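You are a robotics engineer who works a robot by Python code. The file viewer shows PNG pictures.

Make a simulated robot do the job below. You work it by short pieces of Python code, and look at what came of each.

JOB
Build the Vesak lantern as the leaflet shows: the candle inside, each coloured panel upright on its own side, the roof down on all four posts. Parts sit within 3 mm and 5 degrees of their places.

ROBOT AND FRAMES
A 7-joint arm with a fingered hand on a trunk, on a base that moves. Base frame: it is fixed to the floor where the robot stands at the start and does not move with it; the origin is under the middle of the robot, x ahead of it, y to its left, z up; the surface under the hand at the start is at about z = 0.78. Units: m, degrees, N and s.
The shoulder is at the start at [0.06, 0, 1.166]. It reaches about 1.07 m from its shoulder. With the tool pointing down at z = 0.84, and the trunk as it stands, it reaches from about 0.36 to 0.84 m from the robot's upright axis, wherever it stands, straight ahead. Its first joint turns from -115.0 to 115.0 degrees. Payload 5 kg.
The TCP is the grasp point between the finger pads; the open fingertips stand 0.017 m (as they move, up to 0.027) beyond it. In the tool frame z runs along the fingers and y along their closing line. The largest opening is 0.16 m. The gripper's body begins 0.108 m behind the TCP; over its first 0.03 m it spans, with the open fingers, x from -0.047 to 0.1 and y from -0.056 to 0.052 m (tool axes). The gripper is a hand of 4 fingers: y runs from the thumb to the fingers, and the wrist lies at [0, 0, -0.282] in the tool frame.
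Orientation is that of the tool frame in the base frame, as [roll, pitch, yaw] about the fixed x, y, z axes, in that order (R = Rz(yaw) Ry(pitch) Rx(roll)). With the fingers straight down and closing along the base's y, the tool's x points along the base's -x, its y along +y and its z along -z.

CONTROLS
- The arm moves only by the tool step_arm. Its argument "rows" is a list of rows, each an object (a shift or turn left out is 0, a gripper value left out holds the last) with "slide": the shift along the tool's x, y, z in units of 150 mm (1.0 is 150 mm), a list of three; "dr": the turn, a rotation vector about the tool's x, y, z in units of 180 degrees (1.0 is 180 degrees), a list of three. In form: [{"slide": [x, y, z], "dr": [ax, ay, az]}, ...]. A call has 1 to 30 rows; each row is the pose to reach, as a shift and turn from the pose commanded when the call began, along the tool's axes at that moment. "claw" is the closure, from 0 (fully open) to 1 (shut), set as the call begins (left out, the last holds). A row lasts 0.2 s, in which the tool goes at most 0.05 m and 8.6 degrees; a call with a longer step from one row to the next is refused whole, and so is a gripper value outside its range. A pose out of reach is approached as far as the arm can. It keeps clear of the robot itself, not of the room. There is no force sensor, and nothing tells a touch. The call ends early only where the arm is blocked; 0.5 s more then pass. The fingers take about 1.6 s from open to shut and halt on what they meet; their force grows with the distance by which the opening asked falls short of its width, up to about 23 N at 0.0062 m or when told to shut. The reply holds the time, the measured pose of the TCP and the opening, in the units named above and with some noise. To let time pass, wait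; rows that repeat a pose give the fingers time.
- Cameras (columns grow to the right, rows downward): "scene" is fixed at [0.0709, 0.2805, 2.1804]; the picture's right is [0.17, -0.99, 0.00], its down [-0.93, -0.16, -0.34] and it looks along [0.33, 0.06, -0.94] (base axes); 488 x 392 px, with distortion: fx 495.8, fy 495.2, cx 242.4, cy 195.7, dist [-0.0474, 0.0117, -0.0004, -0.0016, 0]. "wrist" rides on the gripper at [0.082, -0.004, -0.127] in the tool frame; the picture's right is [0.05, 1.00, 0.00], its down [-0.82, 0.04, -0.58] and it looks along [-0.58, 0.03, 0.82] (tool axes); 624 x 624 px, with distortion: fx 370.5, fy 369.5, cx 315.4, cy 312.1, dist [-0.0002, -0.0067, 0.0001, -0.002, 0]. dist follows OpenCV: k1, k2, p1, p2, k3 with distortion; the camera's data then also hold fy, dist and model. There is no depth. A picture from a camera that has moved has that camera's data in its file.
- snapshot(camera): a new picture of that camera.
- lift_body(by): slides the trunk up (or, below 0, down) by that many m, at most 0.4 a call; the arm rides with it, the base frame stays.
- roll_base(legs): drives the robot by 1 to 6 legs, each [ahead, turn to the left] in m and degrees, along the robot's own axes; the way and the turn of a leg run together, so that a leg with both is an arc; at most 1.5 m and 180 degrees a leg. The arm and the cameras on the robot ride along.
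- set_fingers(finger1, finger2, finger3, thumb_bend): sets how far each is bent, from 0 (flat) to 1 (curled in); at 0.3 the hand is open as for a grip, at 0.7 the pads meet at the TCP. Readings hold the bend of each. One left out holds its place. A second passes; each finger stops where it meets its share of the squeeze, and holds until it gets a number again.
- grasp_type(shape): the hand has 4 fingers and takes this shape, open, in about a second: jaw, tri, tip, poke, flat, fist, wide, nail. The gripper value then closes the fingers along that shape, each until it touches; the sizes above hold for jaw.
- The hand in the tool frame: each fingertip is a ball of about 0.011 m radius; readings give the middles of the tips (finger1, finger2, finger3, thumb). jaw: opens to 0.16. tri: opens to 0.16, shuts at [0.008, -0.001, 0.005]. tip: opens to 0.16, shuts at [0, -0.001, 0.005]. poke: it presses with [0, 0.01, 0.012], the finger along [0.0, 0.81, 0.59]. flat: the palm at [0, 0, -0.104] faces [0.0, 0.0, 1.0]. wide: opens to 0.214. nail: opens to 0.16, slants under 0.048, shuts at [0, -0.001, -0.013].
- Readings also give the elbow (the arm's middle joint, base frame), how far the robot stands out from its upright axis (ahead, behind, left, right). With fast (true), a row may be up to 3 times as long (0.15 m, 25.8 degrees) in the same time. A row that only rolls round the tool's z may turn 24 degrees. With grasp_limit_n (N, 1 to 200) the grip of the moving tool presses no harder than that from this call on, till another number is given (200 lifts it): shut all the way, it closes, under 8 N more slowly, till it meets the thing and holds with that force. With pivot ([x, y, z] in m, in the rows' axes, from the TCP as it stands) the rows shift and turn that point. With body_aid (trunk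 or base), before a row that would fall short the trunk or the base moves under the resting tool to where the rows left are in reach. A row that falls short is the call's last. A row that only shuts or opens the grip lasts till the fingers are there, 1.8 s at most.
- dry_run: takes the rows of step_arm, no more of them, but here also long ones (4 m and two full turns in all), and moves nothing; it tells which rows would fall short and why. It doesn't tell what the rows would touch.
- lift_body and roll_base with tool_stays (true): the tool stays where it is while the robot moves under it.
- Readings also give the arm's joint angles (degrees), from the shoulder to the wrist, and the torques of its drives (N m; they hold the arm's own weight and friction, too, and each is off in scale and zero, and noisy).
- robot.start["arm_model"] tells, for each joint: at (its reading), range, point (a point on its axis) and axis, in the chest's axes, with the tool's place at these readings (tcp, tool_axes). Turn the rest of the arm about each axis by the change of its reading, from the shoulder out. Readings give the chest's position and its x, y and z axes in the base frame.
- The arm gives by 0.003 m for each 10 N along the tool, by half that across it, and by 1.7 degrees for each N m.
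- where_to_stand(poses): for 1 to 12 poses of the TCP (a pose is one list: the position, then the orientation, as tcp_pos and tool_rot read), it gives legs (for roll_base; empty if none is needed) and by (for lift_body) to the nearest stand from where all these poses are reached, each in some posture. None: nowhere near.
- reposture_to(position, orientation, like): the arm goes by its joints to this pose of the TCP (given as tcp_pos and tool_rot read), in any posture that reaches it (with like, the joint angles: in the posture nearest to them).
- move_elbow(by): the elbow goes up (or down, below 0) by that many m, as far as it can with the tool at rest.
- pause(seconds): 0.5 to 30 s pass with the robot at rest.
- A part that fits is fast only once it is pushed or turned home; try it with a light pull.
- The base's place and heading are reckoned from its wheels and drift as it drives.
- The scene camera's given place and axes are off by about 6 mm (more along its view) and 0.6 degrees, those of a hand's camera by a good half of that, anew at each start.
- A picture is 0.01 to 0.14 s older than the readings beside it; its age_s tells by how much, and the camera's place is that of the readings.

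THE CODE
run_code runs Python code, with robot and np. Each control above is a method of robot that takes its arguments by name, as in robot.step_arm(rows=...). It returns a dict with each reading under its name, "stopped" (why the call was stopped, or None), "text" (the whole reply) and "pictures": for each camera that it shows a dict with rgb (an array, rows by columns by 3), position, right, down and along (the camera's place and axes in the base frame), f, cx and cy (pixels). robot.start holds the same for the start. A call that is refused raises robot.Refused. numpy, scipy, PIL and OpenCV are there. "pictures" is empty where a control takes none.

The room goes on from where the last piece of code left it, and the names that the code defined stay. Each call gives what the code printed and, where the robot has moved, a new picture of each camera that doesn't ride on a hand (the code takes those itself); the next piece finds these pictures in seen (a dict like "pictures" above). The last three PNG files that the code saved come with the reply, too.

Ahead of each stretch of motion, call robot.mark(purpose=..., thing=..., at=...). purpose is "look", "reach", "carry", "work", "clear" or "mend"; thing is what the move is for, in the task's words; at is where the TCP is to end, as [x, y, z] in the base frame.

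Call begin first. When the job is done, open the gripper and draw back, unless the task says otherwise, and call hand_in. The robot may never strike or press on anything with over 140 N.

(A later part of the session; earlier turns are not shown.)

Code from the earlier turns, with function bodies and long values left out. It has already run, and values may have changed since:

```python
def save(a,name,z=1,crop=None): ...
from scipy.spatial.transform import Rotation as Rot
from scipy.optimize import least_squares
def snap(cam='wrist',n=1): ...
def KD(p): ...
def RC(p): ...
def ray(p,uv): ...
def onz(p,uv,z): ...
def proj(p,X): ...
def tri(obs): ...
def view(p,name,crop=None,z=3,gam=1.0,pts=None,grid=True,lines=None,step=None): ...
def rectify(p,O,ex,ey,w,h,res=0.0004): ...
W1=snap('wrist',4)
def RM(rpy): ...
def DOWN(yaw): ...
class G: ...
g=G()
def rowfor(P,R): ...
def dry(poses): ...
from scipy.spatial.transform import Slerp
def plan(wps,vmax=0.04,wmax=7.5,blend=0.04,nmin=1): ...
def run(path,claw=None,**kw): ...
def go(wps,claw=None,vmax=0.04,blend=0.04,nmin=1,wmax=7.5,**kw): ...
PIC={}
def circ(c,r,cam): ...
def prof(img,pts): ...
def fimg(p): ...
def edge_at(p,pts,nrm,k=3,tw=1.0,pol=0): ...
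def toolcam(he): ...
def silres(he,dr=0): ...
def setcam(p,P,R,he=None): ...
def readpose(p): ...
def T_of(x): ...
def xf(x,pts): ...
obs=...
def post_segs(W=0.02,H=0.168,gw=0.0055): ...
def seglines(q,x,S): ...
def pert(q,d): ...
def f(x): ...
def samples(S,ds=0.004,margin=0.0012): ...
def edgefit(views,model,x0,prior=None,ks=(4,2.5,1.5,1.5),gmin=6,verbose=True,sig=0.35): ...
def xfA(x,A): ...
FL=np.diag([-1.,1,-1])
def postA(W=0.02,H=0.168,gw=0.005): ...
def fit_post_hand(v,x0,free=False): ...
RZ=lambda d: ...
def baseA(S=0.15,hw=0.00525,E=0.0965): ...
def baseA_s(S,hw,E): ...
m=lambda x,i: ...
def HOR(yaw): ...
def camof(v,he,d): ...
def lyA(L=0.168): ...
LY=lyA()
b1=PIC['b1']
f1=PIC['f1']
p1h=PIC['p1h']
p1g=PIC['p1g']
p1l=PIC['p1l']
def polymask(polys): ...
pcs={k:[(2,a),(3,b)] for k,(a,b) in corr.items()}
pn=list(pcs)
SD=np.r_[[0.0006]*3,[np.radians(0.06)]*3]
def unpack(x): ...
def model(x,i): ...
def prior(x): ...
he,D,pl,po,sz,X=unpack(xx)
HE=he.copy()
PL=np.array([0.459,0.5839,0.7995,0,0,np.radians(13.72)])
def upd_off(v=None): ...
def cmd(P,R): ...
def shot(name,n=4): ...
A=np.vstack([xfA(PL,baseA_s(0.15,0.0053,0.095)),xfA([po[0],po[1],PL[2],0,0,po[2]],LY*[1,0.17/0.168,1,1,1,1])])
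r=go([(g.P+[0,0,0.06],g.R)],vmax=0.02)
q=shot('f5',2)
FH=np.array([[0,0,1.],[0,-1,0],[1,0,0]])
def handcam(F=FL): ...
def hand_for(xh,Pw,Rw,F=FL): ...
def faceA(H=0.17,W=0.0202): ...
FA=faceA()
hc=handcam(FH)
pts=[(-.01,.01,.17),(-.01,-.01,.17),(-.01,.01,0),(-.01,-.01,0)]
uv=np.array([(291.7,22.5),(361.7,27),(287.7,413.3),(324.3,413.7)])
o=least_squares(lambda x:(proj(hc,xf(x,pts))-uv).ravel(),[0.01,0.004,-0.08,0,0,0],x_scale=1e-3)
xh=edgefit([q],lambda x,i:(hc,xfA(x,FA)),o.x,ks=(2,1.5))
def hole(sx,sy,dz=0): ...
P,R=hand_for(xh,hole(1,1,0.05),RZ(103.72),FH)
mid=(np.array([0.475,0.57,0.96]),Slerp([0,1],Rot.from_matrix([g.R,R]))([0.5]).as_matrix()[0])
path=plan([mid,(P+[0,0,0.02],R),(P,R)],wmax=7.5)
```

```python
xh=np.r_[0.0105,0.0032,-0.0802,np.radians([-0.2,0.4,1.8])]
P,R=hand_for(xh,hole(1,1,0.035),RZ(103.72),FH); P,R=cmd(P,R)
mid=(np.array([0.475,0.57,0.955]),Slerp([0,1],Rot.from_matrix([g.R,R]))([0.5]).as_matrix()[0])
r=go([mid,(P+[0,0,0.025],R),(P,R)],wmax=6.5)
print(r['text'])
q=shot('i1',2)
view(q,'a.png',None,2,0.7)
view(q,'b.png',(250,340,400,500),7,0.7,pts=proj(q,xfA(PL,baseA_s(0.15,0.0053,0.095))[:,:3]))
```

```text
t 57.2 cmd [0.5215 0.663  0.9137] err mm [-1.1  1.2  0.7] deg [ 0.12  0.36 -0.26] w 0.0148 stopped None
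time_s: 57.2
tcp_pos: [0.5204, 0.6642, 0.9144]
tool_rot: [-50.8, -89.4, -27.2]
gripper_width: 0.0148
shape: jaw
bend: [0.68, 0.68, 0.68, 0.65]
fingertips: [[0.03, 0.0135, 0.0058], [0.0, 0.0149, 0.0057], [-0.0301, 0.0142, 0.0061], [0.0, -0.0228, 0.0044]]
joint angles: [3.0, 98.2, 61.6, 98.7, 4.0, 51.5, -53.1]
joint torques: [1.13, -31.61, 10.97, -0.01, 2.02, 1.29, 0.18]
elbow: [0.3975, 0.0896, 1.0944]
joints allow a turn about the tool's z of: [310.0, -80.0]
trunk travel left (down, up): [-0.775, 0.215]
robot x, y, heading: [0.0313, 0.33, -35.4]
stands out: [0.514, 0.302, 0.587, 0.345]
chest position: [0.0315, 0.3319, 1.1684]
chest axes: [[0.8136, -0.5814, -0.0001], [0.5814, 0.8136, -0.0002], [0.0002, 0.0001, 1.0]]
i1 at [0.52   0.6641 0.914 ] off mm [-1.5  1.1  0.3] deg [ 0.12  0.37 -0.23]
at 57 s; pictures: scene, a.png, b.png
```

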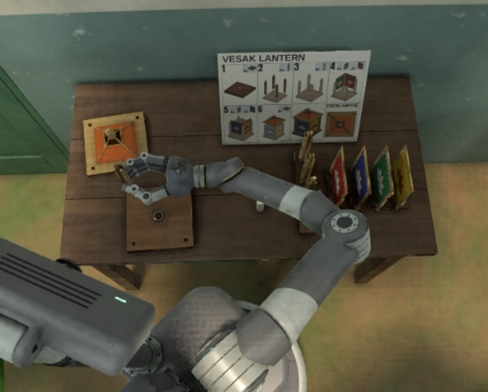

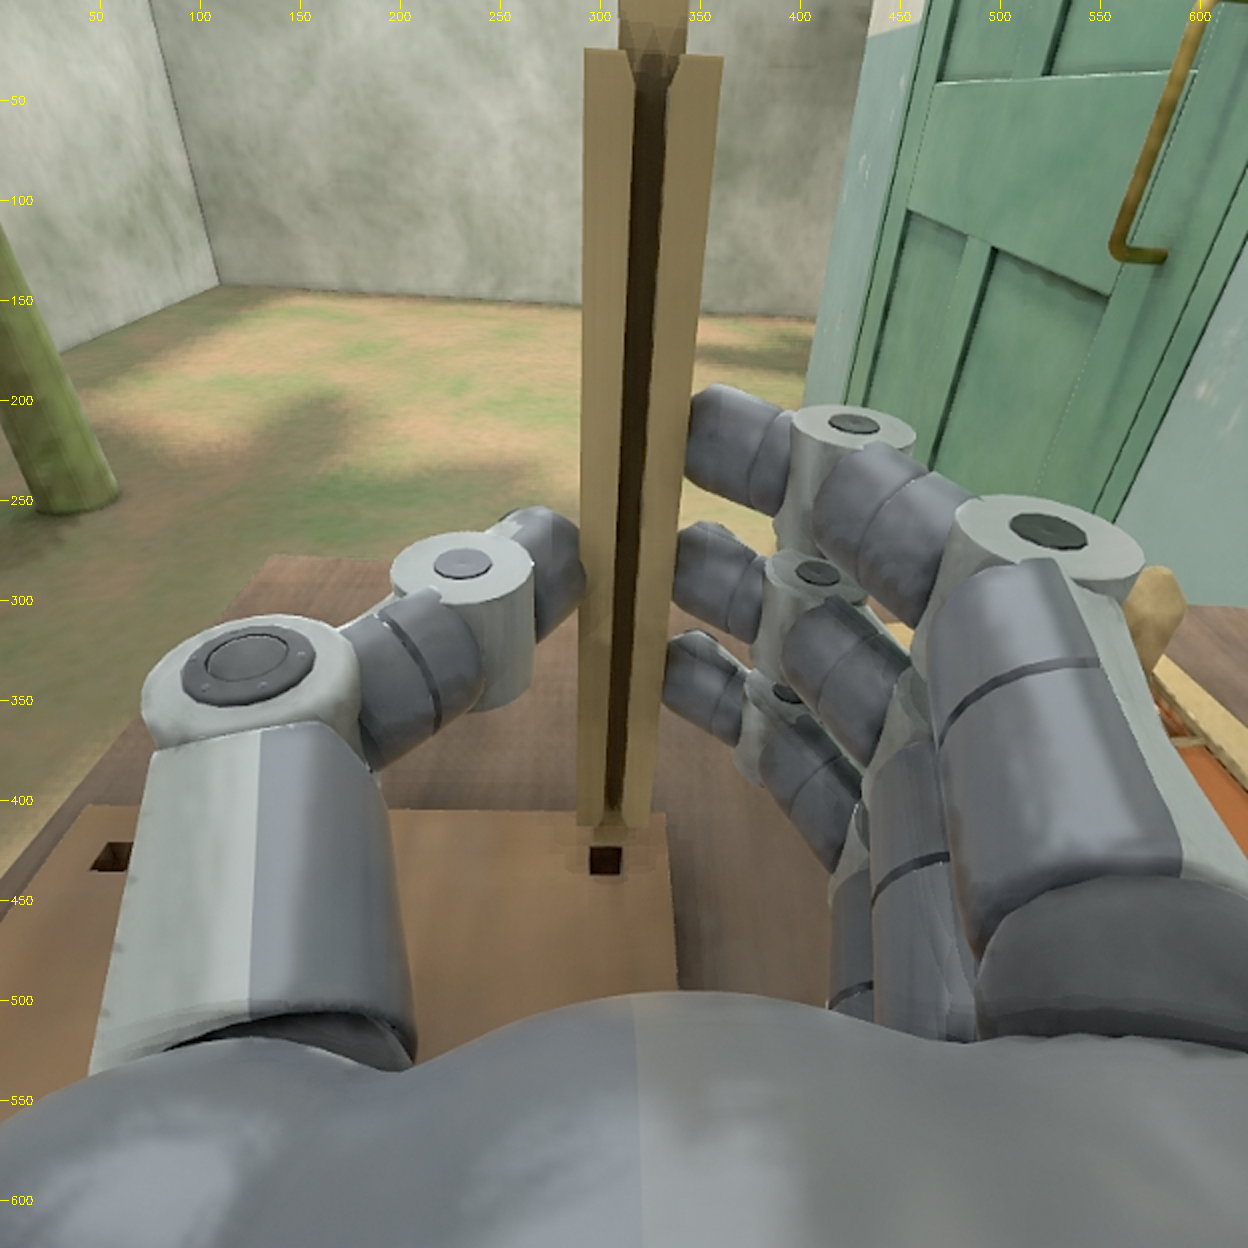

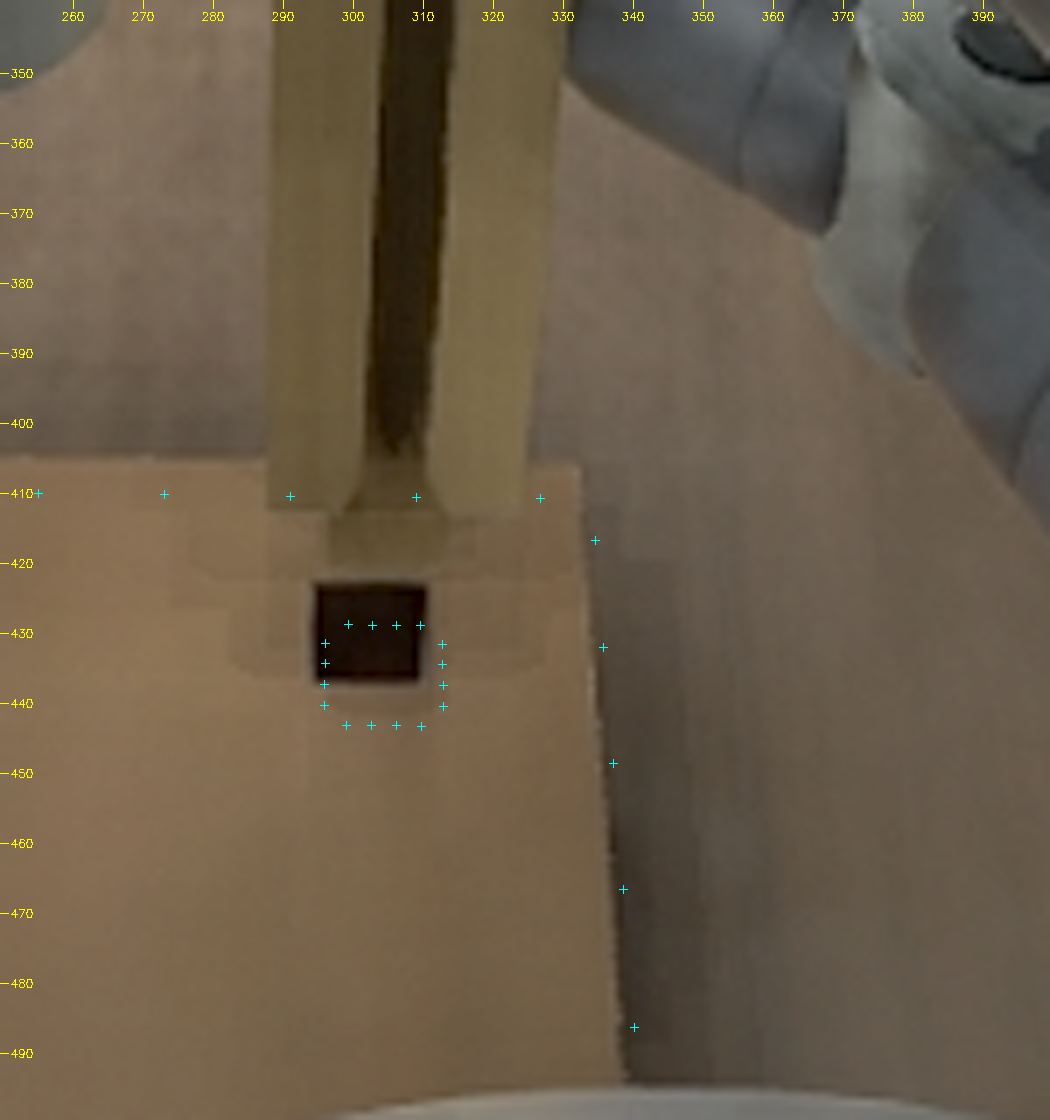

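```python
i1=PIC['i1']; f2=PIC['f2']; f5=PIC['f5']
i1['mask']=polymask([[(60,380),(190,370),(212,540),(40,560)],[(284,0),(330,0),(328,416),(284,416)],[(0,530),(230,490),(624,490),(624,624),(0,624)]])
f2['mask']=polymask([[(160,262),(232,248),(272,270),(265,350),(160,350)],[(360,190),(530,200),(624,250),(624,600),(360,600)]])
VW=[b1,f1,W1,p1h,p1g,p1l,f2,i1]; NV=len(VW); EV=[0,1,6,7]
def unpack(x): k=6+6*NV; return x[:6],x[6:k].reshape(NV,6),x[k:k+4],x[k+4:k+8],x[k+8:k+11],x[k+11:].reshape(-1,3)
def model(x,j):
    he,D,pl,po,sz,X=unpack(x); i=EV[j]
    A=xfA([pl[0],pl[1],pl[2],0,0,pl[3]],baseA_s(sz[2],sz[0],sz[1])); B=xfA([po[0],po[1],pl[2],0,0,po[2]],LY*[1,po[3]/0.168,1,1,1,1])
    if i==7: A=A[A[:,1]>0.56]
    return camof(VW[i],he,D[i]),(np.vstack([A,B]) if i!=7 else A)
def prior(x):
    he,D,pl,po,sz,X=unpack(x); cs=[camof(VW[i],he,D[i]) for i in range(6)]
    rr=[(proj(cs[i],X[j])[0]-uv)/0.6 for j,k in enumerate(pn) for i,uv in pcs[k]]
    return np.r_[np.concatenate(rr),(D/SD).ravel(),he[:3]/0.0035,he[3:]/np.radians(0.35),silres(he,0.0)/0.005,(sz[2]-0.15)/0.0005,(X[pn.index('hhole'),2]-X[0,2])/0.0003,(X[1,2]-X[0,2])/0.0003]
he0=HE+[0,0,-0.0025,0,0,0]
x0=np.r_[he0,D.ravel(),np.zeros(12),pl+[0,0,0.0025,0],po,sz,(X+[0,0,0.0025]).ravel()]
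xx=edgefit([VW[i] for i in EV],model,x0,prior,ks=(5,3,2,1.5))
he,D,pl,po,sz,X=unpack(xx); print('he',he[:3]*1000,np.degrees(he[3:]),'sd',g.sd[:3]*1000,np.degrees(g.sd[3:6])); print((D/SD).round(1)); print(pl[:3],np.degrees(pl[3]),po[:2],np.degrees(po[2]),po[3],sz)
print(dict(zip(pn,X))); print(np.abs(prior(xx)).max(),(silres(he)*1000).round(1))
view(i1,'a.png',(0,380,400,520),3,0.7,pts=g.meas[3][0][g.meas[3][2]])
cs=[camof(VW[i],he,D[i]) for i in range(NV)]
print('candle top',tri([(cs[0],(19,183.5)),(cs[3],(464.5,245)),(cs[5],(454.5,232))]))
view(b1,'b.png',(0,135,100,215),9,0.8); view(p1l,'c.png',(405,180,485,255),9,0.8)
```

```text
n [166, 99, 69, 35] med abs px [0.11, 0.08, 0.06, 0.15]
he [ 3.5255 -1.6477 -7.3168] [ 0.2853 -0.6221 -0.1709] sd [0.4523 0.5601 0.5338] [0.0648 0.0633 0.0847]
[[ 0.2  0.2  0.3 -0.  -0.5  0.1]
 [-0.4 -0.  -1.  -0.   0.1 -0.7]
 [ 0.6 -0.2 -0.1 -0.2 -0.1  0.2]
 [-1.2  0.5 -0.4  0.2  0.4 -0.2]
 [-0.3 -0.4 -0.1 -0.1  0.1 -0. ]
 [ 0.8  0.2  0.4  0.2 -0.5 -0.2]
 [-0.5  0.1  0.8  0.4 -0.1  0.7]
 [ 0.8 -0.4  0.1 -0.  -0.1  0.1]]
[0.4585 0.5843 0.802 ] 13.747316193347643 [0.445  0.5187] 17.46999950290507 0.16978317071608068 [0.0053 0.0947 0.1496]
{'holder_tl': array([0.486 , 0.1291, 0.8012]), 'holder_tr': array([0.4775, 0.1723, 0.8012]), 'post1_bl': array([0.5027, 0.1445, 0.8032]), 'blue_top_near': array([0.5704, 0.0135, 0.9545]), 'blue_joint': array([0.581 , 0.0156, 0.954 ]), 'green_joint': array([ 0.5929, -0.0458,  0.9542]), 'yellow_top_far': array([ 0.7281, -0.0733,  0.9543]), 'leaf_h1': array([0.8113, 0.057 , 0.809 ]), 'leaf_h2': array([0.798 , 0.1272, 0.8093]), 'leaf_c': array([0.8226, 0.0957, 0.84  ]), 'green_bot': array([ 0.5805, -0.0424,  0.7889]), 'rack_c': array([ 0.6098, -0.1402,  0.7842]), 'hhole': array([0.511 , 0.1559, 0.8012])}
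2.09052428878404 [-1.3 -0.9 -0.7 -0.3 -1.  -1.2 -0.9 -1.1 -0.9 -0.2 -0.8 -1.4 -1.1 -1.1
  0.7  0.2  0.4  0.4  0.1  0.5 -0.1  0.2  0.3  0.2  0.1 -0.4  0.2  0.1
  0.4  0.2  0.2 -0.3]
candle top (array([0.5372, 0.2981, 0.8556]), [array([0.0206, 1.3585]), array([-0.0093, -0.5623]), array([ 0.2002, -0.6111])])
at 57 s; pictures: a.png, b.png, c.png
```

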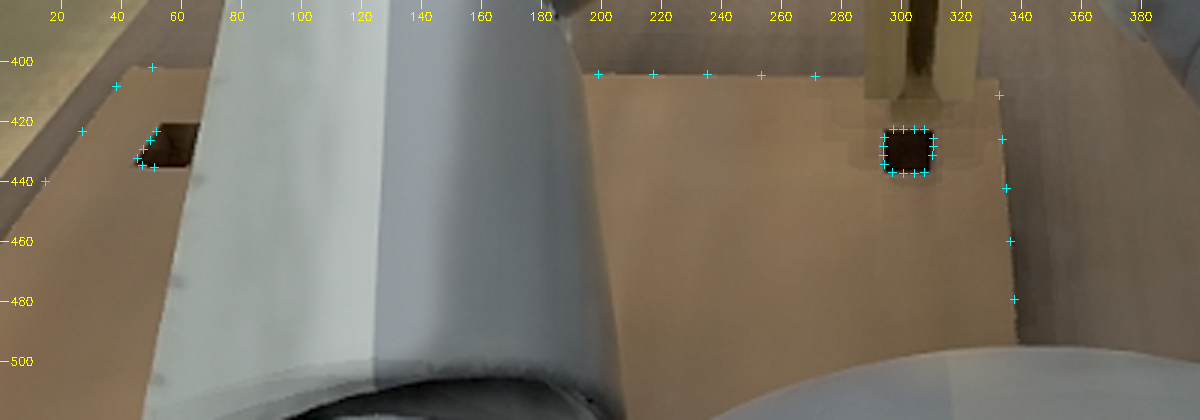

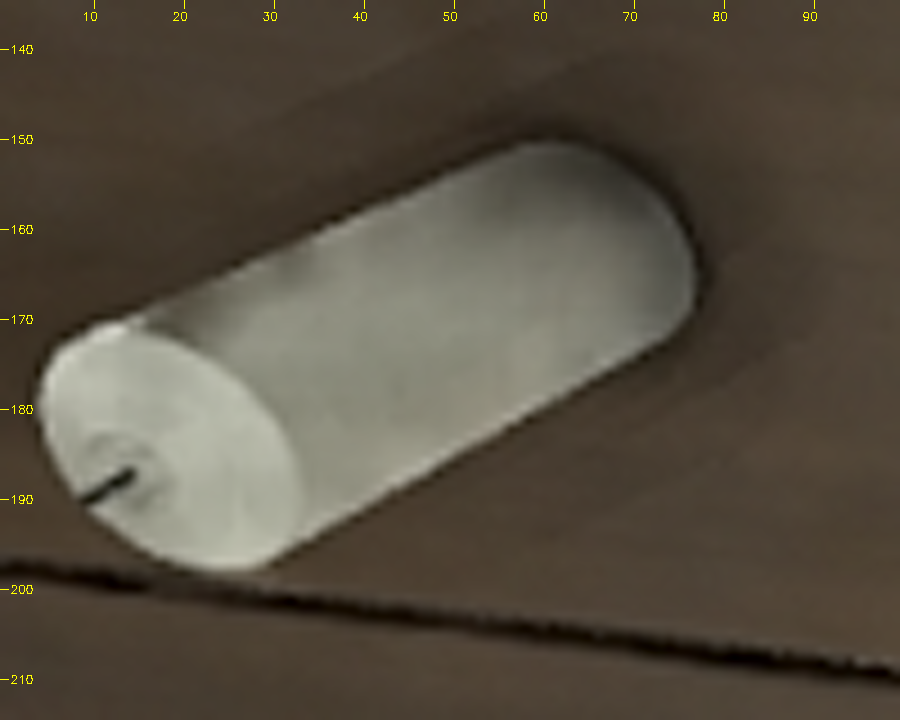

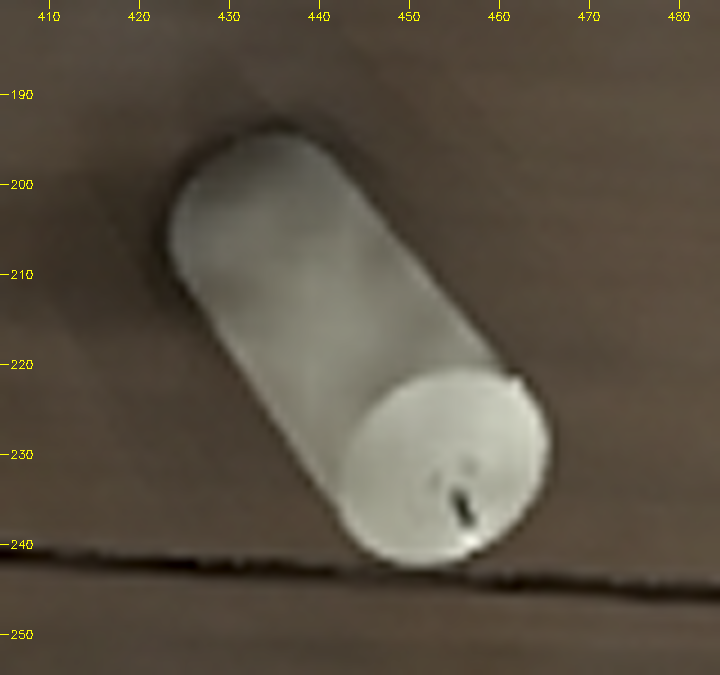

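```python
HE=he.copy(); PL=np.array([pl[0],pl[1],pl[2],0,0,pl[3]]); SP=sz[2]
for v in PIC.values():
    v['rp']=readpose(v); setcam(v,*v['rp'])
r=robot.move_elbow(by=0.15); g.last=r
print(r['text'])
q=shot('i2',2)
BA=baseA_s(0.15,0.0053,0.095)
def fit_plate(v,x0=None,sel=None,ks=(4,2,1.5)):
    x0=PL if x0 is None else x0
    A=BA if sel is None else BA[sel(BA)]
    m=lambda x,i:(v,xfA([x[0],x[1],x[2],0,0,x[3]],A))
    x=edgefit([v],m,x0[[0,1,2,5]],prior=lambda x:np.array([(x[2]-x0[2])/0.0005,(x[3]-x0[5])/np.radians(0.15)]),ks=ks)
    return np.array([x[0],x[1],x[2],0,0,x[3]])
q['mask']=i1['mask']
pb=fit_plate(q,sel=lambda A:A[:,1]>-0.02); print('plate',pb[:3]-PL[:3],np.degrees(pb[5]-PL[5]))
hc=handcam(FH); del q['mask']
xh=edgefit([q],lambda x,i:(hc,xfA(x,FA)),xh+[-0.002,0,0,0,0,0],ks=(3,2,1.5),gmin=4,prior=lambda x:np.array([(x[4]-np.radians(.3))/np.radians(.1),(x[5]-np.radians(1.5))/np.radians(.5)])); print(xh[:3],np.degrees(xh[3:]))
def part_world(v,xh,F):
    t,Rh=T_of(xh); Rhand=v['Rt']@F.T; return v['Pt']+Rhand@t, Rhand@Rh
def hole(sx,sy,dz=0,pb=None): return xf(PL if pb is None else pb,[sx*0.075,sy*0.075,dz])[0]
Pw,Rw=part_world(q,xh,FH); print('post bottom - hole (mm)',(Pw-hole(1,1,0,pb))*1000,'tilt',Rw[:,2],'yaw',np.degrees(np.arctan2(Rw[1,0],Rw[0,0])))
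view(q,'a.png',(250,340,400,500),7,0.7,pts=np.vstack([proj(q,xfA(pb,BA)[:,:3]),proj(hc,xfA(xh,FA)[:,:3])]))
```

```text
time_s: 59.1
tcp_pos: [0.5203, 0.6648, 0.9146]
tool_rot: [-57.6, -89.5, -20.5]
gripper_width: 0.0147
shape: jaw
bend: [0.68, 0.68, 0.68, 0.65]
fingertips: [[0.03, 0.0135, 0.0058], [0.0, 0.0149, 0.0057], [-0.0301, 0.0142, 0.0061], [0.0, -0.0228, 0.0044]]
joint angles: [-19.8, 74.1, 30.9, 98.6, 42.6, 78.2, -91.5]
joint torques: [1.31, -37.87, 7.46, -5.11, 1.17, 1.41, 0.16]
elbow: [0.45, 0.2113, 1.2417]
trunk travel left (down, up): [-0.775, 0.215]
robot x, y, heading: [0.0314, 0.33, -35.5]
stands out: [0.502, 0.302, 0.587, 0.345]
chest position: [0.0327, 0.3327, 1.1704]
chest axes: [[0.8135, -0.5815, 0.0], [0.5815, 0.8135, -0.0002], [0.0001, 0.0001, 1.0]]
i2 at [0.5209 0.6645 0.9146] off mm [-0.6  1.5  0.9] deg [ 0.07  0.3  -0.39]
n [36] med abs px [0.13]
plate [-0.0003  0.0016 -0.0004] -0.11035815284560695
n [105] med abs px [0.2]
[ 0.009   0.003  -0.0799] [-0.1927  0.4635  1.5283]
post bottom - hole (mm) [ 1.9214 -3.4408 33.2054] tilt [0.0034 0.0034 1.    ] yaw 103.39582025022416
at 59 s; pictures: scene, a.png
```

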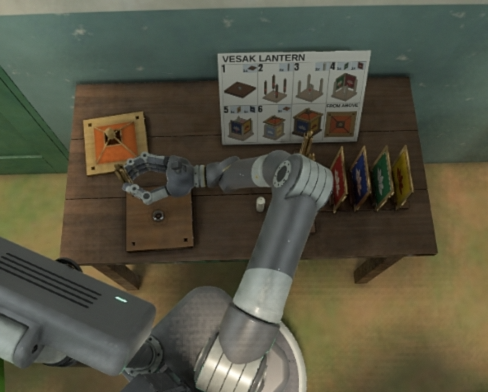

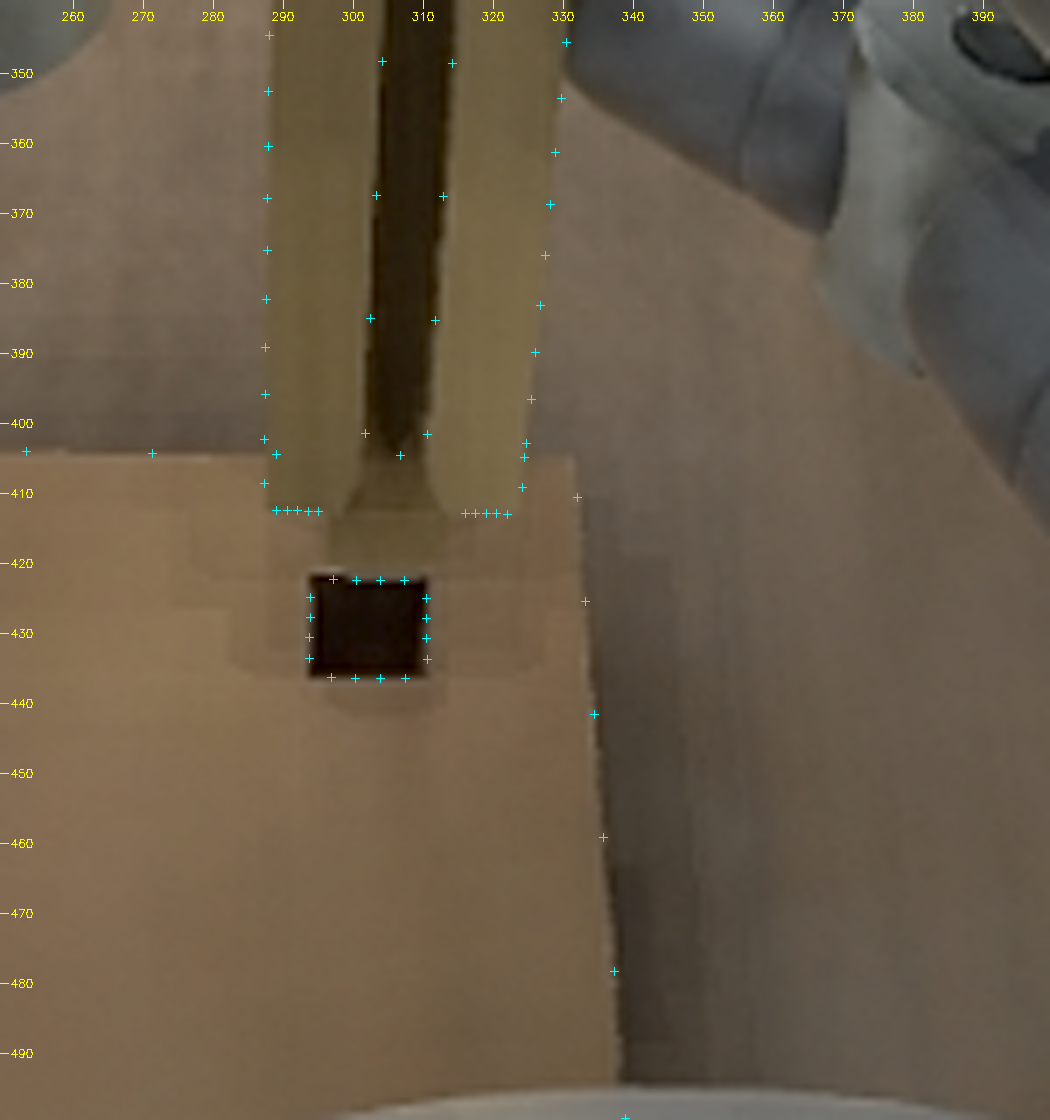

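```python
def servo_pose(v,xh,F,Pw,Rw):
    """commanded pose that takes the part from where picture v shows it to Pw,Rw"""
    P,R=hand_for(xh,Pw,Rw,F); return P-(v['Pt']-v['Pc']), (v['Rt']@v['Rc'].T).T@R
r=go([servo_pose(q,xh,FH,hole(1,1,0.021,pb),RZ(90+np.degrees(pb[5])))],vmax=0.01)
q=shot('i3',2); q['mask']=polymask([[(60,380),(190,370),(212,540),(40,560)],[(284,0),(330,0),(328,414),(315,423),(295,423),(284,414)],[(0,530),(230,490),(624,490),(624,624),(0,624)]])
pb=fit_plate(q,sel=lambda A:A[:,1]>-0.02); print('plate',pb[:3]-PL[:3],np.degrees(pb[5]-PL[5])); del q['mask']
xh=edgefit([q],lambda x,i:(hc,xfA(x,FA)),xh,ks=(2,1.5),gmin=4,prior=lambda x:np.array([(x[4]-np.radians(.3))/np.radians(.1),(x[5]-np.radians(1.5))/np.radians(.5)])); print(xh[:3],np.degrees(xh[3:]))
Pw,Rw=part_world(q,xh,FH); print('post bottom - hole (mm)',(Pw-hole(1,1,0,pb))*1000,'tilt',Rw[:,2],'yaw',np.degrees(np.arctan2(Rw[1,0],Rw[0,0])),g.last['joint torques'],g.last['elbow'])
view(q,'a.png',(260,370,360,460),10,0.7,pts=np.vstack([proj(q,xfA(pb,BA)[:,:3]),proj(hc,xfA(xh,FA)[:,:3])]))
```

```text
t 60.1 cmd [0.5193 0.6662 0.9015] err mm [-0.7  1.6  0. ] deg [-0.05  0.03 -0.1 ] w 0.0142 stopped None
i3 at [0.5181 0.6676 0.9013] off mm [-1.3  1.4 -0.2] deg [-0.08  0.03  0.01]
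n [30] med abs px [0.18]
plate [-0.0002  0.0006 -0.0005] -0.05604886986122031
n [104] med abs px [0.15]
[ 0.0093  0.0031 -0.0799] [-0.3009  0.3639  1.3311]
post bottom - hole (mm) [-0.4195  0.9704 19.9493] tilt [-0.0062  0.0005  1.    ] yaw 103.84246863669452 [0.39, -37.17, 6.85, -4.72, 1.24, 1.5, 0.27] [0.4566, 0.2181, 1.2291]
at 60 s; pictures: scene, a.png
```

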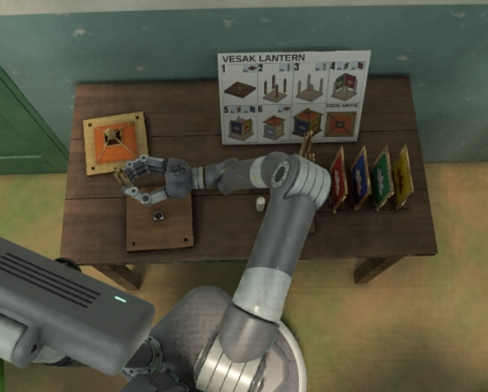

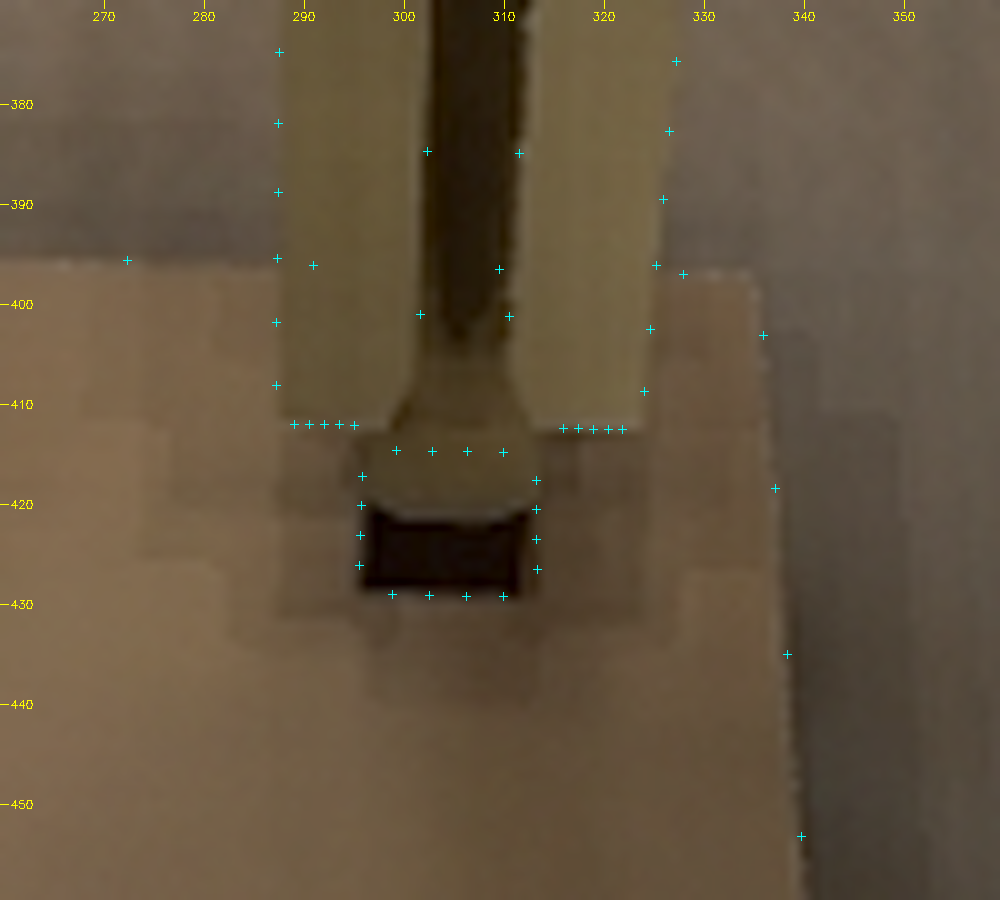

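```python
r=go([(g.P+np.array([0.0003,-0.0007,-0.004]),g.R),(g.P+np.array([0.0003,-0.0007,-0.0225]),g.R)],vmax=0.005)
q=shot('i4',2); q['mask']=polymask([[(60,380),(190,370),(212,540),(40,560)],[(284,0),(330,0),(328,418),(284,418)],[(0,530),(230,490),(624,490),(624,624),(0,624)]])
pb=fit_plate(q,sel=lambda A:A[:,1]>-0.02); print('plate',pb[:3]-PL[:3],np.degrees(pb[5]-PL[5])); del q['mask']
xh=edgefit([q],lambda x,i:(hc,xfA(x,FA)),xh,ks=(4,2,1.5),gmin=4,prior=lambda x:np.array([(x[4]-np.radians(.3))/np.radians(.3),(x[5]-np.radians(1.5))/np.radians(.5)])); print(xh[:3],np.degrees(xh[3:]))
Pw,Rw=part_world(q,xh,FH); print('post bottom - hole (mm)',(Pw-hole(1,1,0,pb))*1000,'tilt',Rw[:,2],'yaw',np.degrees(np.arctan2(Rw[1,0],Rw[0,0])),g.last['joint torques'],g.last['elbow'])
view(q,'a.png',(260,360,360,450),10,0.7,pts=np.vstack([proj(q,xfA(pb,BA)[:,:3]),proj(hc,xfA(xh,FA)[:,:3])]))
```

```text
t 61.9 cmd [0.5196 0.6655 0.879 ] err mm [-1.9  2.   1.8] deg [0.2  0.26 0.  ] w 0.0141 stopped None
i4 at [0.5175 0.6674 0.8809] off mm [-2.1  2.   1.9] deg [0.2  0.24 0.05]
n [30] med abs px [0.16]
plate [-0.0012  0.0004 -0.0005] -0.010510965389765545
n [106] med abs px [0.14]
[ 0.0088  0.0035 -0.0796] [-0.0528  0.7844  1.5479]
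post bottom - hole (mm) [-0.5431  0.5932 -0.0273] tilt [0.     0.0037 1.    ] yaw 104.0993381096392 [0.46, -34.75, 4.88, -5.05, 0.48, 0.1, 0.06] [0.4582, 0.2195, 1.2103]
at 62 s; pictures: scene, a.png
```

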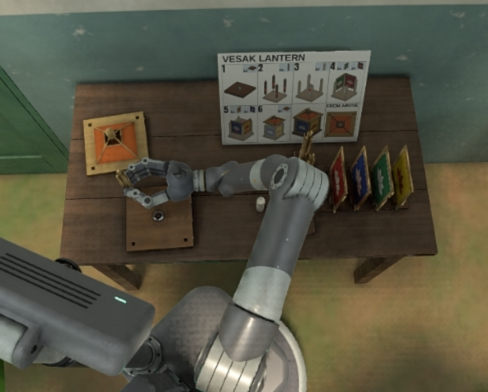

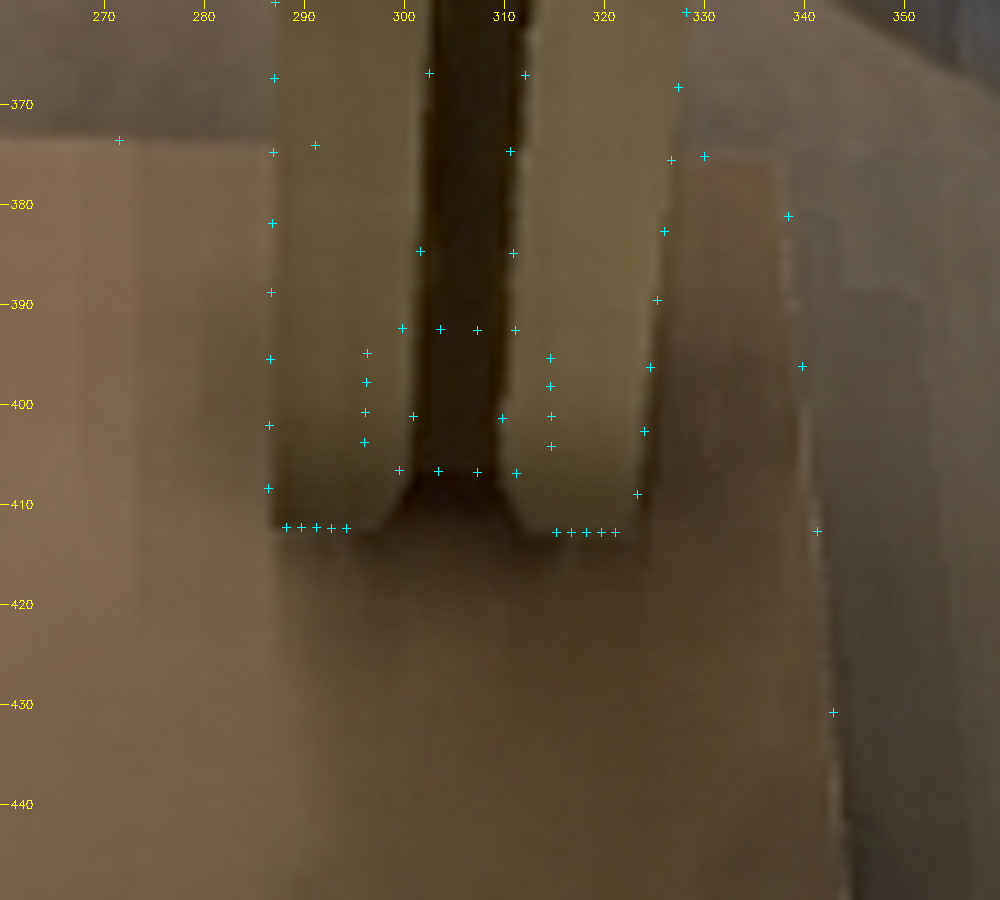

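```python
AM=robot.start['arm_model']; Q0=np.array(AM['at']); AP=np.array(AM['point']); AX=np.array(AM['axis']); AX/=np.linalg.norm(AX,axis=1)[:,None]; QR=np.array(AM['range'])
CH_P=np.array([0.0317,0.3327,1.1697]); CH_R=RZ(-35.55)
def fk(qd):
    R=CH_R.copy(); t=CH_P.copy(); pts=[];axs=[]
    for i in range(7):
        pts.append(R@AP[i]+t); axs.append(R@AX[i])
        Ri=Rot.from_rotvec(AX[i]*np.radians(qd[i]-Q0[i])).as_matrix(); t=t+R@(AP[i]-Ri@AP[i]); R=R@Ri
    return R@np.array(AM['tcp'])+t,R@np.array(AM['tool_axes']).T,np.array(pts),np.array(axs)
def follow(q0,path,w=np.ones(7)):
    qd=np.array(q0,float); out=[]
    for P,R in path:
        for it in range(12):
            Pc,Rc,pts,axs=fk(qd); e=np.r_[P-Pc,Rot.from_matrix(R@Rc.T).as_rotvec()]
            J=np.vstack([np.cross(axs,Pc-pts).T,axs.T])*w; dq=w*(J.T@np.linalg.solve(J@J.T+1e-6*np.eye(6),e*(0.5 if it<8 else 1))); qd+=np.degrees(dq)
        out.append(qd.copy())
    return out
qs=follow(PIC['f5']['read']['joint angles'],path); print(PIC['f5']['read']['joint angles'],qs[-1],fk(qs[-1])[2][3], PIC['i1']['read']['joint angles'])
print(fk(g.last['joint angles'])[0],g.last['tcp_pos'],fk(g.last['joint angles'])[2][3],g.last['elbow'])
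# posts in the holder with the refined camera
x0=np.r_[0.511,0.1559,np.radians(11.1),0.065,np.zeros(6)]
ob=[o_ for o_ in obs if o_[0]>0]
def f(x):
    out=[]
    for i,sx,sy,tp,c,uv in ob:
        b=x[:2]+i*x[3]*np.array([np.cos(x[2]),np.sin(x[2])])
        out+=list(proj(c,xf([b[0],b[1],0.8015,x[2+2*i],x[3+2*i],x[2]],[sx*.01,sy*.01,tp*.17]))[0]-uv)
    return np.r_[np.array(out)/0.5,(x[:2]-x0[:2])/0.0005,x[4:]/np.radians(0.5)]
o=least_squares(f,x0,x_scale=1e-3); print(o.x[:2],np.degrees(o.x[2]),o.x[3],np.degrees(o.x[4:]))
HY=o.x[2]; nn=np.array([np.cos(HY),np.sin(HY),0]); tt=np.array([-nn[1],nn[0],0])
HP=[np.r_[o.x[:2],0.8015]+i*o.x[3]*nn for i in range(4)]; print(HP)
```

```text
[-51.4, 28.2, 16.5, 126.1, -24.9, 31.9, 20.1] [  4.2491  97.1567  62.5548 101.2048   5.9333  49.4989 -52.9544] [0.396  0.0806 1.1004] [3.0, 98.2, 61.6, 98.7, 4.0, 51.5, -53.1]
[0.518  0.6681 0.8769] [0.5177, 0.6675, 0.8808] [0.4589 0.2181 1.2071] [0.4582, 0.2195, 1.2103]
[0.5108 0.1562] 11.110863731793186 0.0659209567919543 [0.0861 0.4594 0.2866 0.4461 0.4295 0.1522]
[array([0.5108, 0.1562, 0.8015]), array([0.5754, 0.1689, 0.8015]), array([0.6401, 0.1816, 0.8015]), array([0.7048, 0.1944, 0.8015])]
at 62 s; pictures: none, as the robot has not moved
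```

```python
def line(a,b,ds=0.008):
    a,b=np.array(a,float),np.array(b,float); n=int(np.linalg.norm(b-a)/ds)+2; return a+np.linspace(0,1,n)[:,None]*(b-a)
def postpts(b): return np.vstack([line(b+[dx,dy,0],b+[dx,dy,0.187]) for dx in (-.01,.01) for dy in (-.01,.01)])
OBS={'candle':np.vstack([line([0.5372+dx,0.2981+dy,0.78],[0.5372+dx,0.2981+dy,0.865]) for dx,dy in ((.01,0),(-.01,0),(0,.01),(0,-.01))]),
 'FL':postpts(hole(1,1)),'h1':postpts(HP[1]),'h2':postpts(HP[2]),'h3':postpts(HP[3]),
 'cup':line(hole(0,0,0.02)-[0.013,0,0],hole(0,0,0.02)+[0.013,0,0])}
for k,nm in enumerate(['red','blue','green','yellow']):
    a=np.array([0.5704,0.0135,0])+(1-k)*0.0615*tt
    OBS[nm]=np.vstack([line(a+[0,0,z],a+0.137*nn+[0,0,z]) for z in np.arange(0.795,0.96,0.02)])
OBS['leaflet']=np.vstack([line(np.array([0.79,0.03,0.78])+s*tt,np.array([0.79,0.03,0.78])+s*tt+0.22*nn+[0,0,0.24],0.02) for s in np.arange(0,0.45,0.02)])
OBS['roof']=np.vstack([line([0.672,0.772,0.78],[0.672,0.772,0.88])])
def body(qd,op=0.05):
    P,R,pts,_=fk(qd); S=[]
    for t in np.linspace(0.3,1,6): S.append((pts[1]+(pts[3]-pts[1])*t,0.07,'upper'))
    for t in np.linspace(0,1,10): S.append((pts[3]+(pts[5]-pts[3])*t,0.058-0.013*t,'fore'))
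    for z in (-0.25,-0.22,-0.19): S.append((P+R@[0,0,z],0.045,'wrist'))
    for x in (-0.025,0.025):
        for y in (-0.03,0.03):
            for z in (-0.16,-0.125): S.append((P+R@[x,y,z],0.028,'body'))
    S.append((P+R@[0.085,0,-0.135],0.025,'cam'))
    for x,sg in ((0.03,1),(0,1),(-0.03,1),(0,-1)):
        e=0.004 if sg<0 else 0
        for y,z in ((0.011+op/2,0.006),(0.034+op*0.4,-0.012),(0.05+op*0.25+e*2,-0.045),(0.045+op*0.1+e,-0.085)): S.append((P+R@[x,sg*y,z],0.013+e,'fing'))
    return S
def clear(path,op=0.05,skip=(),q0=None,held=None):
    qs=follow(g.last['joint angles'] if q0 is None else q0,path); best={}
    for k,qd in enumerate(qs):
        S=body(qd,op)
        if held is not None:
            P,R,_,_=fk(qd); S+=[(P+R@h,0.002,'held') for h in held]
        C=np.array([s[0] for s in S]); rr=np.array([s[1] for s in S])
        for nm,X in OBS.items():
            if nm in skip: continue
            d=np.linalg.norm(C[:,None]-X[None],axis=2).min(1)-rr; j=d.argmin()
            if nm not in best or d[j]<best[nm][0]: best[nm]=(round(float(d[j]),3),S[j][2],k)
        d=C[:,2]-rr-0.782; j=d.argmin()
        if 'table' not in best or d[j]<best['table'][0]: best['table']=(round(float(d[j]),3),S[j][2],k)
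        d=np.array([np.linalg.norm(c[:2]-CH_P[:2])-r_ for c,r_,n_ in S if n_ not in('upper',) and c[2]<1.12]+[9]).min()
        if 'axis' not in best or d<best['axis'][0]: best['axis']=(round(float(d),3),k)
    print(len(path),'rows;',{k:v for k,v in best.items() if v[0]<0.06 or k=='axis'}); print('  end q',qs[-1].round(0),'elbow',fk(qs[-1])[2][3].round(3),'limit margin',np.min([np.minimum(q_-QR[:,0],QR[:,1]-q_) for q_ in qs],0).round(0))
    return qs[-1]
def planfrom(P,R,wps,**kw):
    sv=g.P,g.R; g.P,g.R=np.array(P,float),R
    try: return plan(wps,**kw)
    finally: g.P,g.R=sv
HYD=np.degrees(HY); PYD=np.degrees(PL[5]); pn_=RZ(PYD)[:,0]; pt_=RZ(PYD)[:,1]; UP=np.array([0,0,1.])
G2=HP[1]+UP*0.105-nn*0.0065+tt*(-0.003)
path=plan([(g.P-pt_*0.055+UP*0.03,g.R),([0.515,0.38,0.975],HOR(58)),(G2-nn*0.04+UP*0.045+tt*0.03,HOR(HYD+4)),(G2-nn*0.04,HOR(HYD))])
qe=clear(path); print(dry(path))
pth=planfrom(*path[-1],[(G2,HOR(HYD))]); qe=clear(pth,q0=qe,op=0.04)
tgt=hole(-1,1,0.03)+UP*0.105-pt_*0.0065
held=[np.array([x,0,0.0065]) for x in np.linspace(-0.123,0.083,8)]
pth=planfrom(G2,HOR(HYD),[(G2+UP*0.045,HOR(HYD)),(G2+UP*0.09-nn*0.04+tt*0.04,HOR(HYD+12)),(tgt+UP*0.04-pt_*0.05,HOR(PYD+85)),(tgt,HOR(PYD+90)),(tgt-UP*0.03,HOR(PYD+90))]); qe=clear(pth,q0=qe,op=0.02,skip=['h1'],held=held)
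```

```text
17 rows; {'candle': (0.013, 'wrist', 3), 'FL': (0.004, 'fing', 0), 'h1': (0.011, 'fing', 13), 'cup': (0.046, 'fing', 0), 'red': (0.028, 'fing', 16), 'table': (0.048, 'body', 0), 'axis': (0.269, 14)}
  end q [  42.   72.   22.  135.   80.   90. -146.] elbow [ 0.177 -0.069  1.254] limit margin [ 70.  77. 117.   6.  83.  74.  26.]
every row is in reach
fingertips at the last pose, as now bent (base frame): [[0.537, 0.146, 0.936], [0.537, 0.146, 0.906], [0.537, 0.145, 0.876], [0.528, 0.182, 0.906]]
3 rows; {'h1': (-0.0, 'fing', 1), 'h2': (0.044, 'fing', 2), 'red': (0.019, 'fing', 2), 'axis': (0.28, 0)}
  end q [  37.   72.   25.  133.   87.   89. -145.] elbow [ 0.207 -0.06   1.252] limit margin [ 71.  83. 122.  12.  77.  74.  26.]
18 rows; {'candle': (0.034, 'held', 5), 'h2': (0.042, 'fing', 0), 'cup': (0.046, 'fing', 17), 'red': (0.023, 'fing', 0), 'table': (0.0, 'held', 17), 'axis': (0.291, 6)}
  end q [ -11.   73.   32.  122.   46.   68. -106.] elbow [0.434 0.157 1.246] limit margin [ 71.  72. 114.   5.  75.  75.  27.]
at 62 s; pictures: scene
```

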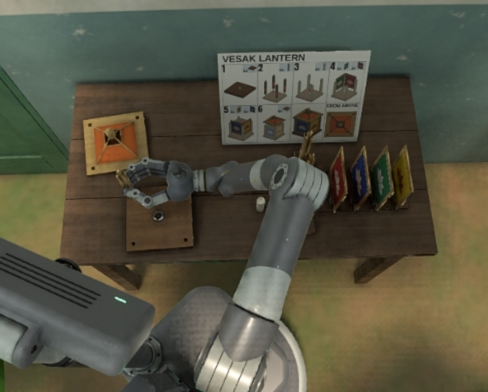

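```python
wps=[(g.P-pt_*0.042+UP*0.055,g.R),([0.545,0.54,0.975],HOR(92)),([0.535,0.33,0.975],HOR(50)),cmd(G2-nn*0.048+UP*0.04+tt*0.015,HOR(HYD+2)),cmd(G2-nn*0.045,HOR(HYD))]
path=plan(wps); qe=clear(path,op=0.045)
```

```text
18 rows; {'candle': (0.04, 'fore', 0), 'FL': (0.001, 'fing', 0), 'h1': (0.013, 'fing', 14), 'h2': (0.059, 'fore', 4), 'cup': (0.05, 'fing', 0), 'red': (0.029, 'fing', 17), 'table': (0.051, 'body', 0), 'axis': (0.269, 15)}
  end q [  42.   72.   21.  135.   79.   91. -146.] elbow [ 0.178 -0.069  1.253] limit margin [ 70.  76. 117.   7.  84.  73.  26.]
at 62 s; pictures: none, as the robot has not moved
```

```python
robot.mark(purpose='clear',thing='first post',at=[0.528,0.625,0.935])
r=run([(g.P+UP*0.0015,g.R)]*2,claw=0.70)
print(r['fingertips'])
robot.mark(purpose='reach',thing='second post',at=G2.round(3).tolist())
r=go(wps)
print(r['joint angles'],r['elbow'],r['fingertips'])
q=shot('p2h',3)
hcH=handcam(FH)
view(q,'a.png',None,2,0.7,pts=proj(q,xfA(np.r_[HP[1],0,0,HY],FA)[:,:3]))
```

```text
t 62.7 cmd [0.5196 0.6655 0.8805] err mm [-0.4  1.4 -0.9] deg [ 0.03  0.16 -0.1 ] w 0.022 stopped None
[[0.0296, 0.0189, 0.0059], [-0.0001, 0.0188, 0.0066], [-0.0304, 0.0188, 0.0065], [0.0009, -0.0269, 0.0048]]
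t 66.8 cmd [0.5276 0.1541 0.9046] err mm [-2.2  1.7 -1.9] deg [ 0.13 -0.05 -0.06] w 0.0473 stopped None
[41.5, 72.3, 20.5, 135.1, 79.1, 91.8, -147.1] [0.1766, -0.0683, 1.2458] [[0.0303, 0.0346, 0.0065], [0.0005, 0.0352, 0.007], [-0.0294, 0.0344, 0.0059], [0.0006, -0.0369, 0.0042]]
p2h at [0.526  0.1556 0.9026] off mm [-1.7  1.5 -2. ] deg [ 0.08 -0.02 -0.02]
at 67 s; pictures: scene, a.png
```

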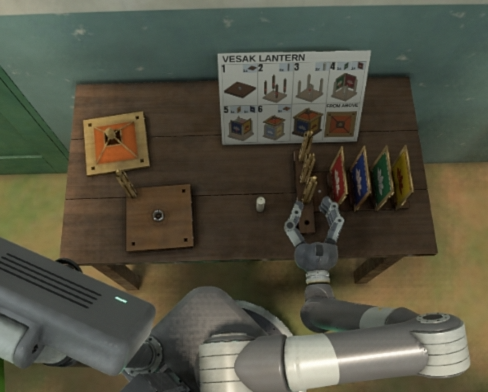

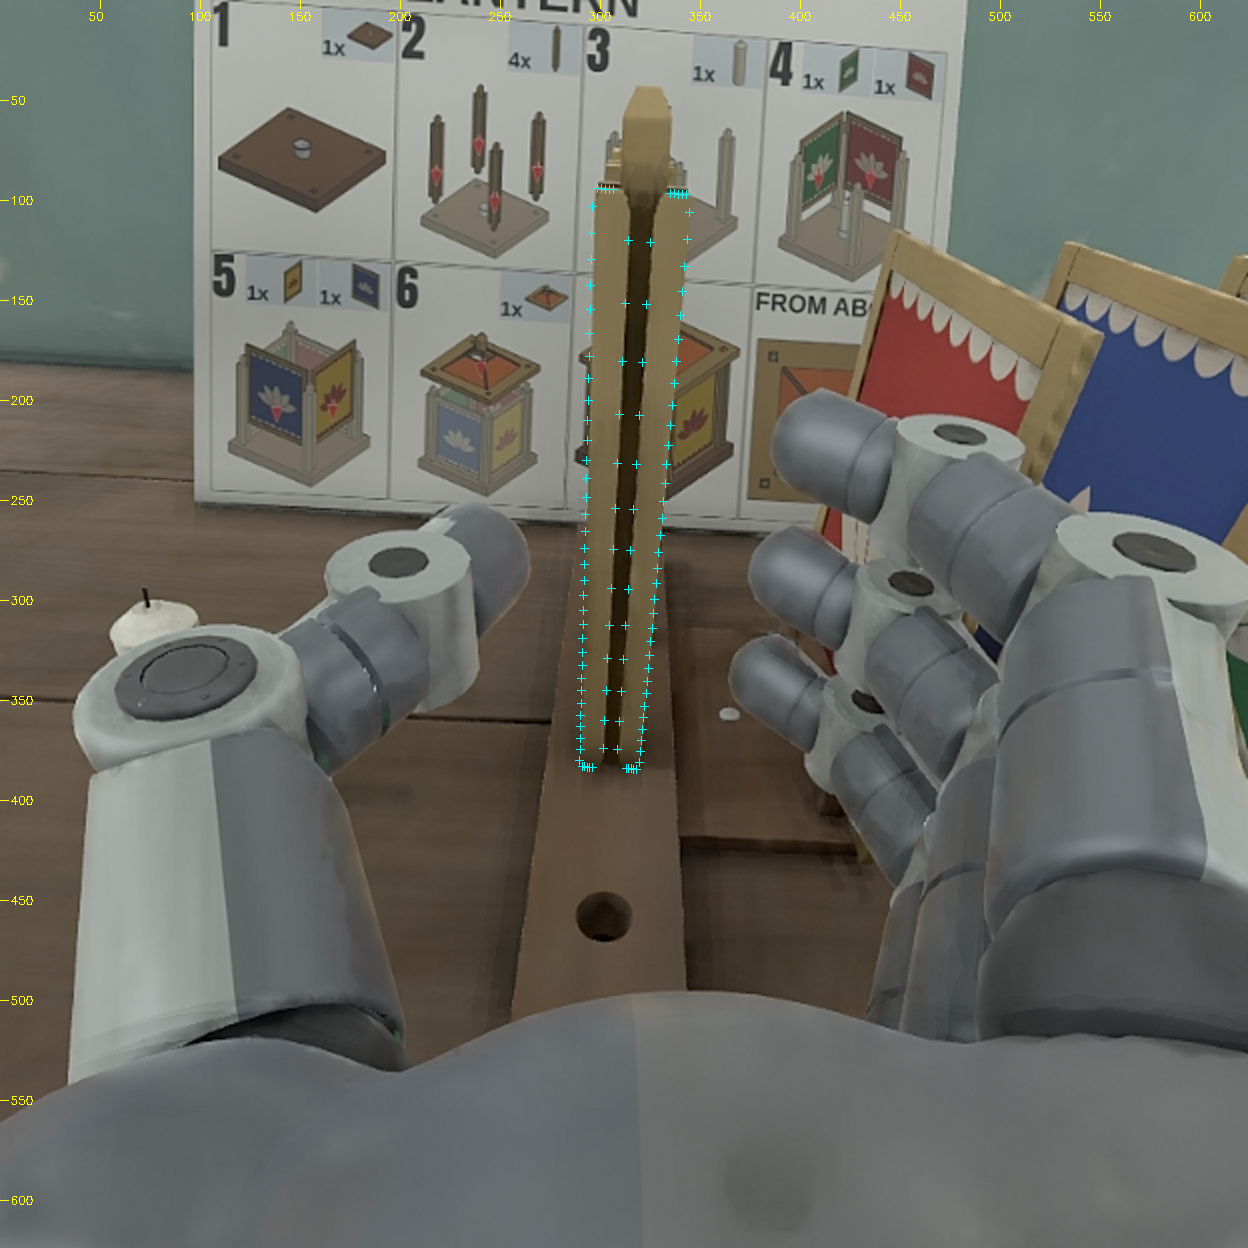

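```python
view(q,'b.png',(95,0,480,270),3.4,0.9,grid=False)
def fit_post_world(v,x0):
    return edgefit([v],lambda x,i:(v,xfA(x,FA)),x0,ks=(3,2,1.5),gmin=4,prior=lambda x:np.r_[(x[2]-x0[2])/0.0008,(x[3:5]-x0[3:5])/np.radians(.3),(x[5]-x0[5])/np.radians(.5)])
xp=fit_post_world(q,np.r_[HP[1],0,0,HY]); print(xp[:3]-HP[1],np.degrees(xp[3:]))
GX=np.array([0.0068,0.003,-0.105,0,0,0])
def grab_post(q,xp):
    P,R=hand_for(GX,xp[:3],T_of([0,0,0,xp[3]*.5,xp[4]*.5,HY])[1],FH); P,R=cmd(P,R)
    go([(P,R)],vmax=0.02,claw=0.74)
    r=run([(g.P,g.R)]*5,claw=1.0); print(r['fingertips'],r['joint torques'])
grab_post(q,xp)
q=shot('p2c',1)
def fit_held(v,x0,F=FH,pr=(0.4,1.0)):
    hc=handcam(F); x0=np.array(x0)
    return edgefit([v],lambda x,i:(hc,xfA(x,FA)),x0,ks=(5,3,1.5),gmin=4,prior=lambda x:np.array([(x[4]-x0[4])/np.radians(pr[0]),(x[5]-x0[5])/np.radians(pr[1])]))
xh=fit_held(q,GX); print(xh[:3],np.degrees(xh[3:]))
view(q,'a.png',(200,0,500,480),2.6,0.7,pts=proj(hcH,xfA(xh,FA)[:,:3]))
```

```text
n [99] med abs px [0.17]
[ 0.0001 -0.0003  0.0002] [-0.1011  0.5317 11.3088]
t 68.1 cmd [0.5716 0.163  0.9087] err mm [-1.3  0.6 -1. ] deg [ 0.   -0.01  0.07] w 0.0402 stopped None
t 70.5 cmd [0.5716 0.163  0.9087] err mm [-1.5  0.7 -1.1] deg [ 0.01 -0.01 -0.03] w 0.0151 stopped None
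[[0.0293, 0.0172, 0.0064], [0.0003, 0.016, 0.0062], [-0.0305, 0.0162, 0.0061], [0.0005, -0.0198, 0.0046]] [1.46, -29.52, 5.23, -0.04, -1.13, 0.95, 0.15]
p2c at [0.5704 0.1633 0.907 ] off mm [-1.1  0.3 -1.7] deg [-0.01 -0.03 -0.02]
n [105] med abs px [0.26]
[ 0.0057  0.0032 -0.1039] [ 0.8711 -0.7615  3.0816]
at 71 s; pictures: scene, b.png, a.png
```

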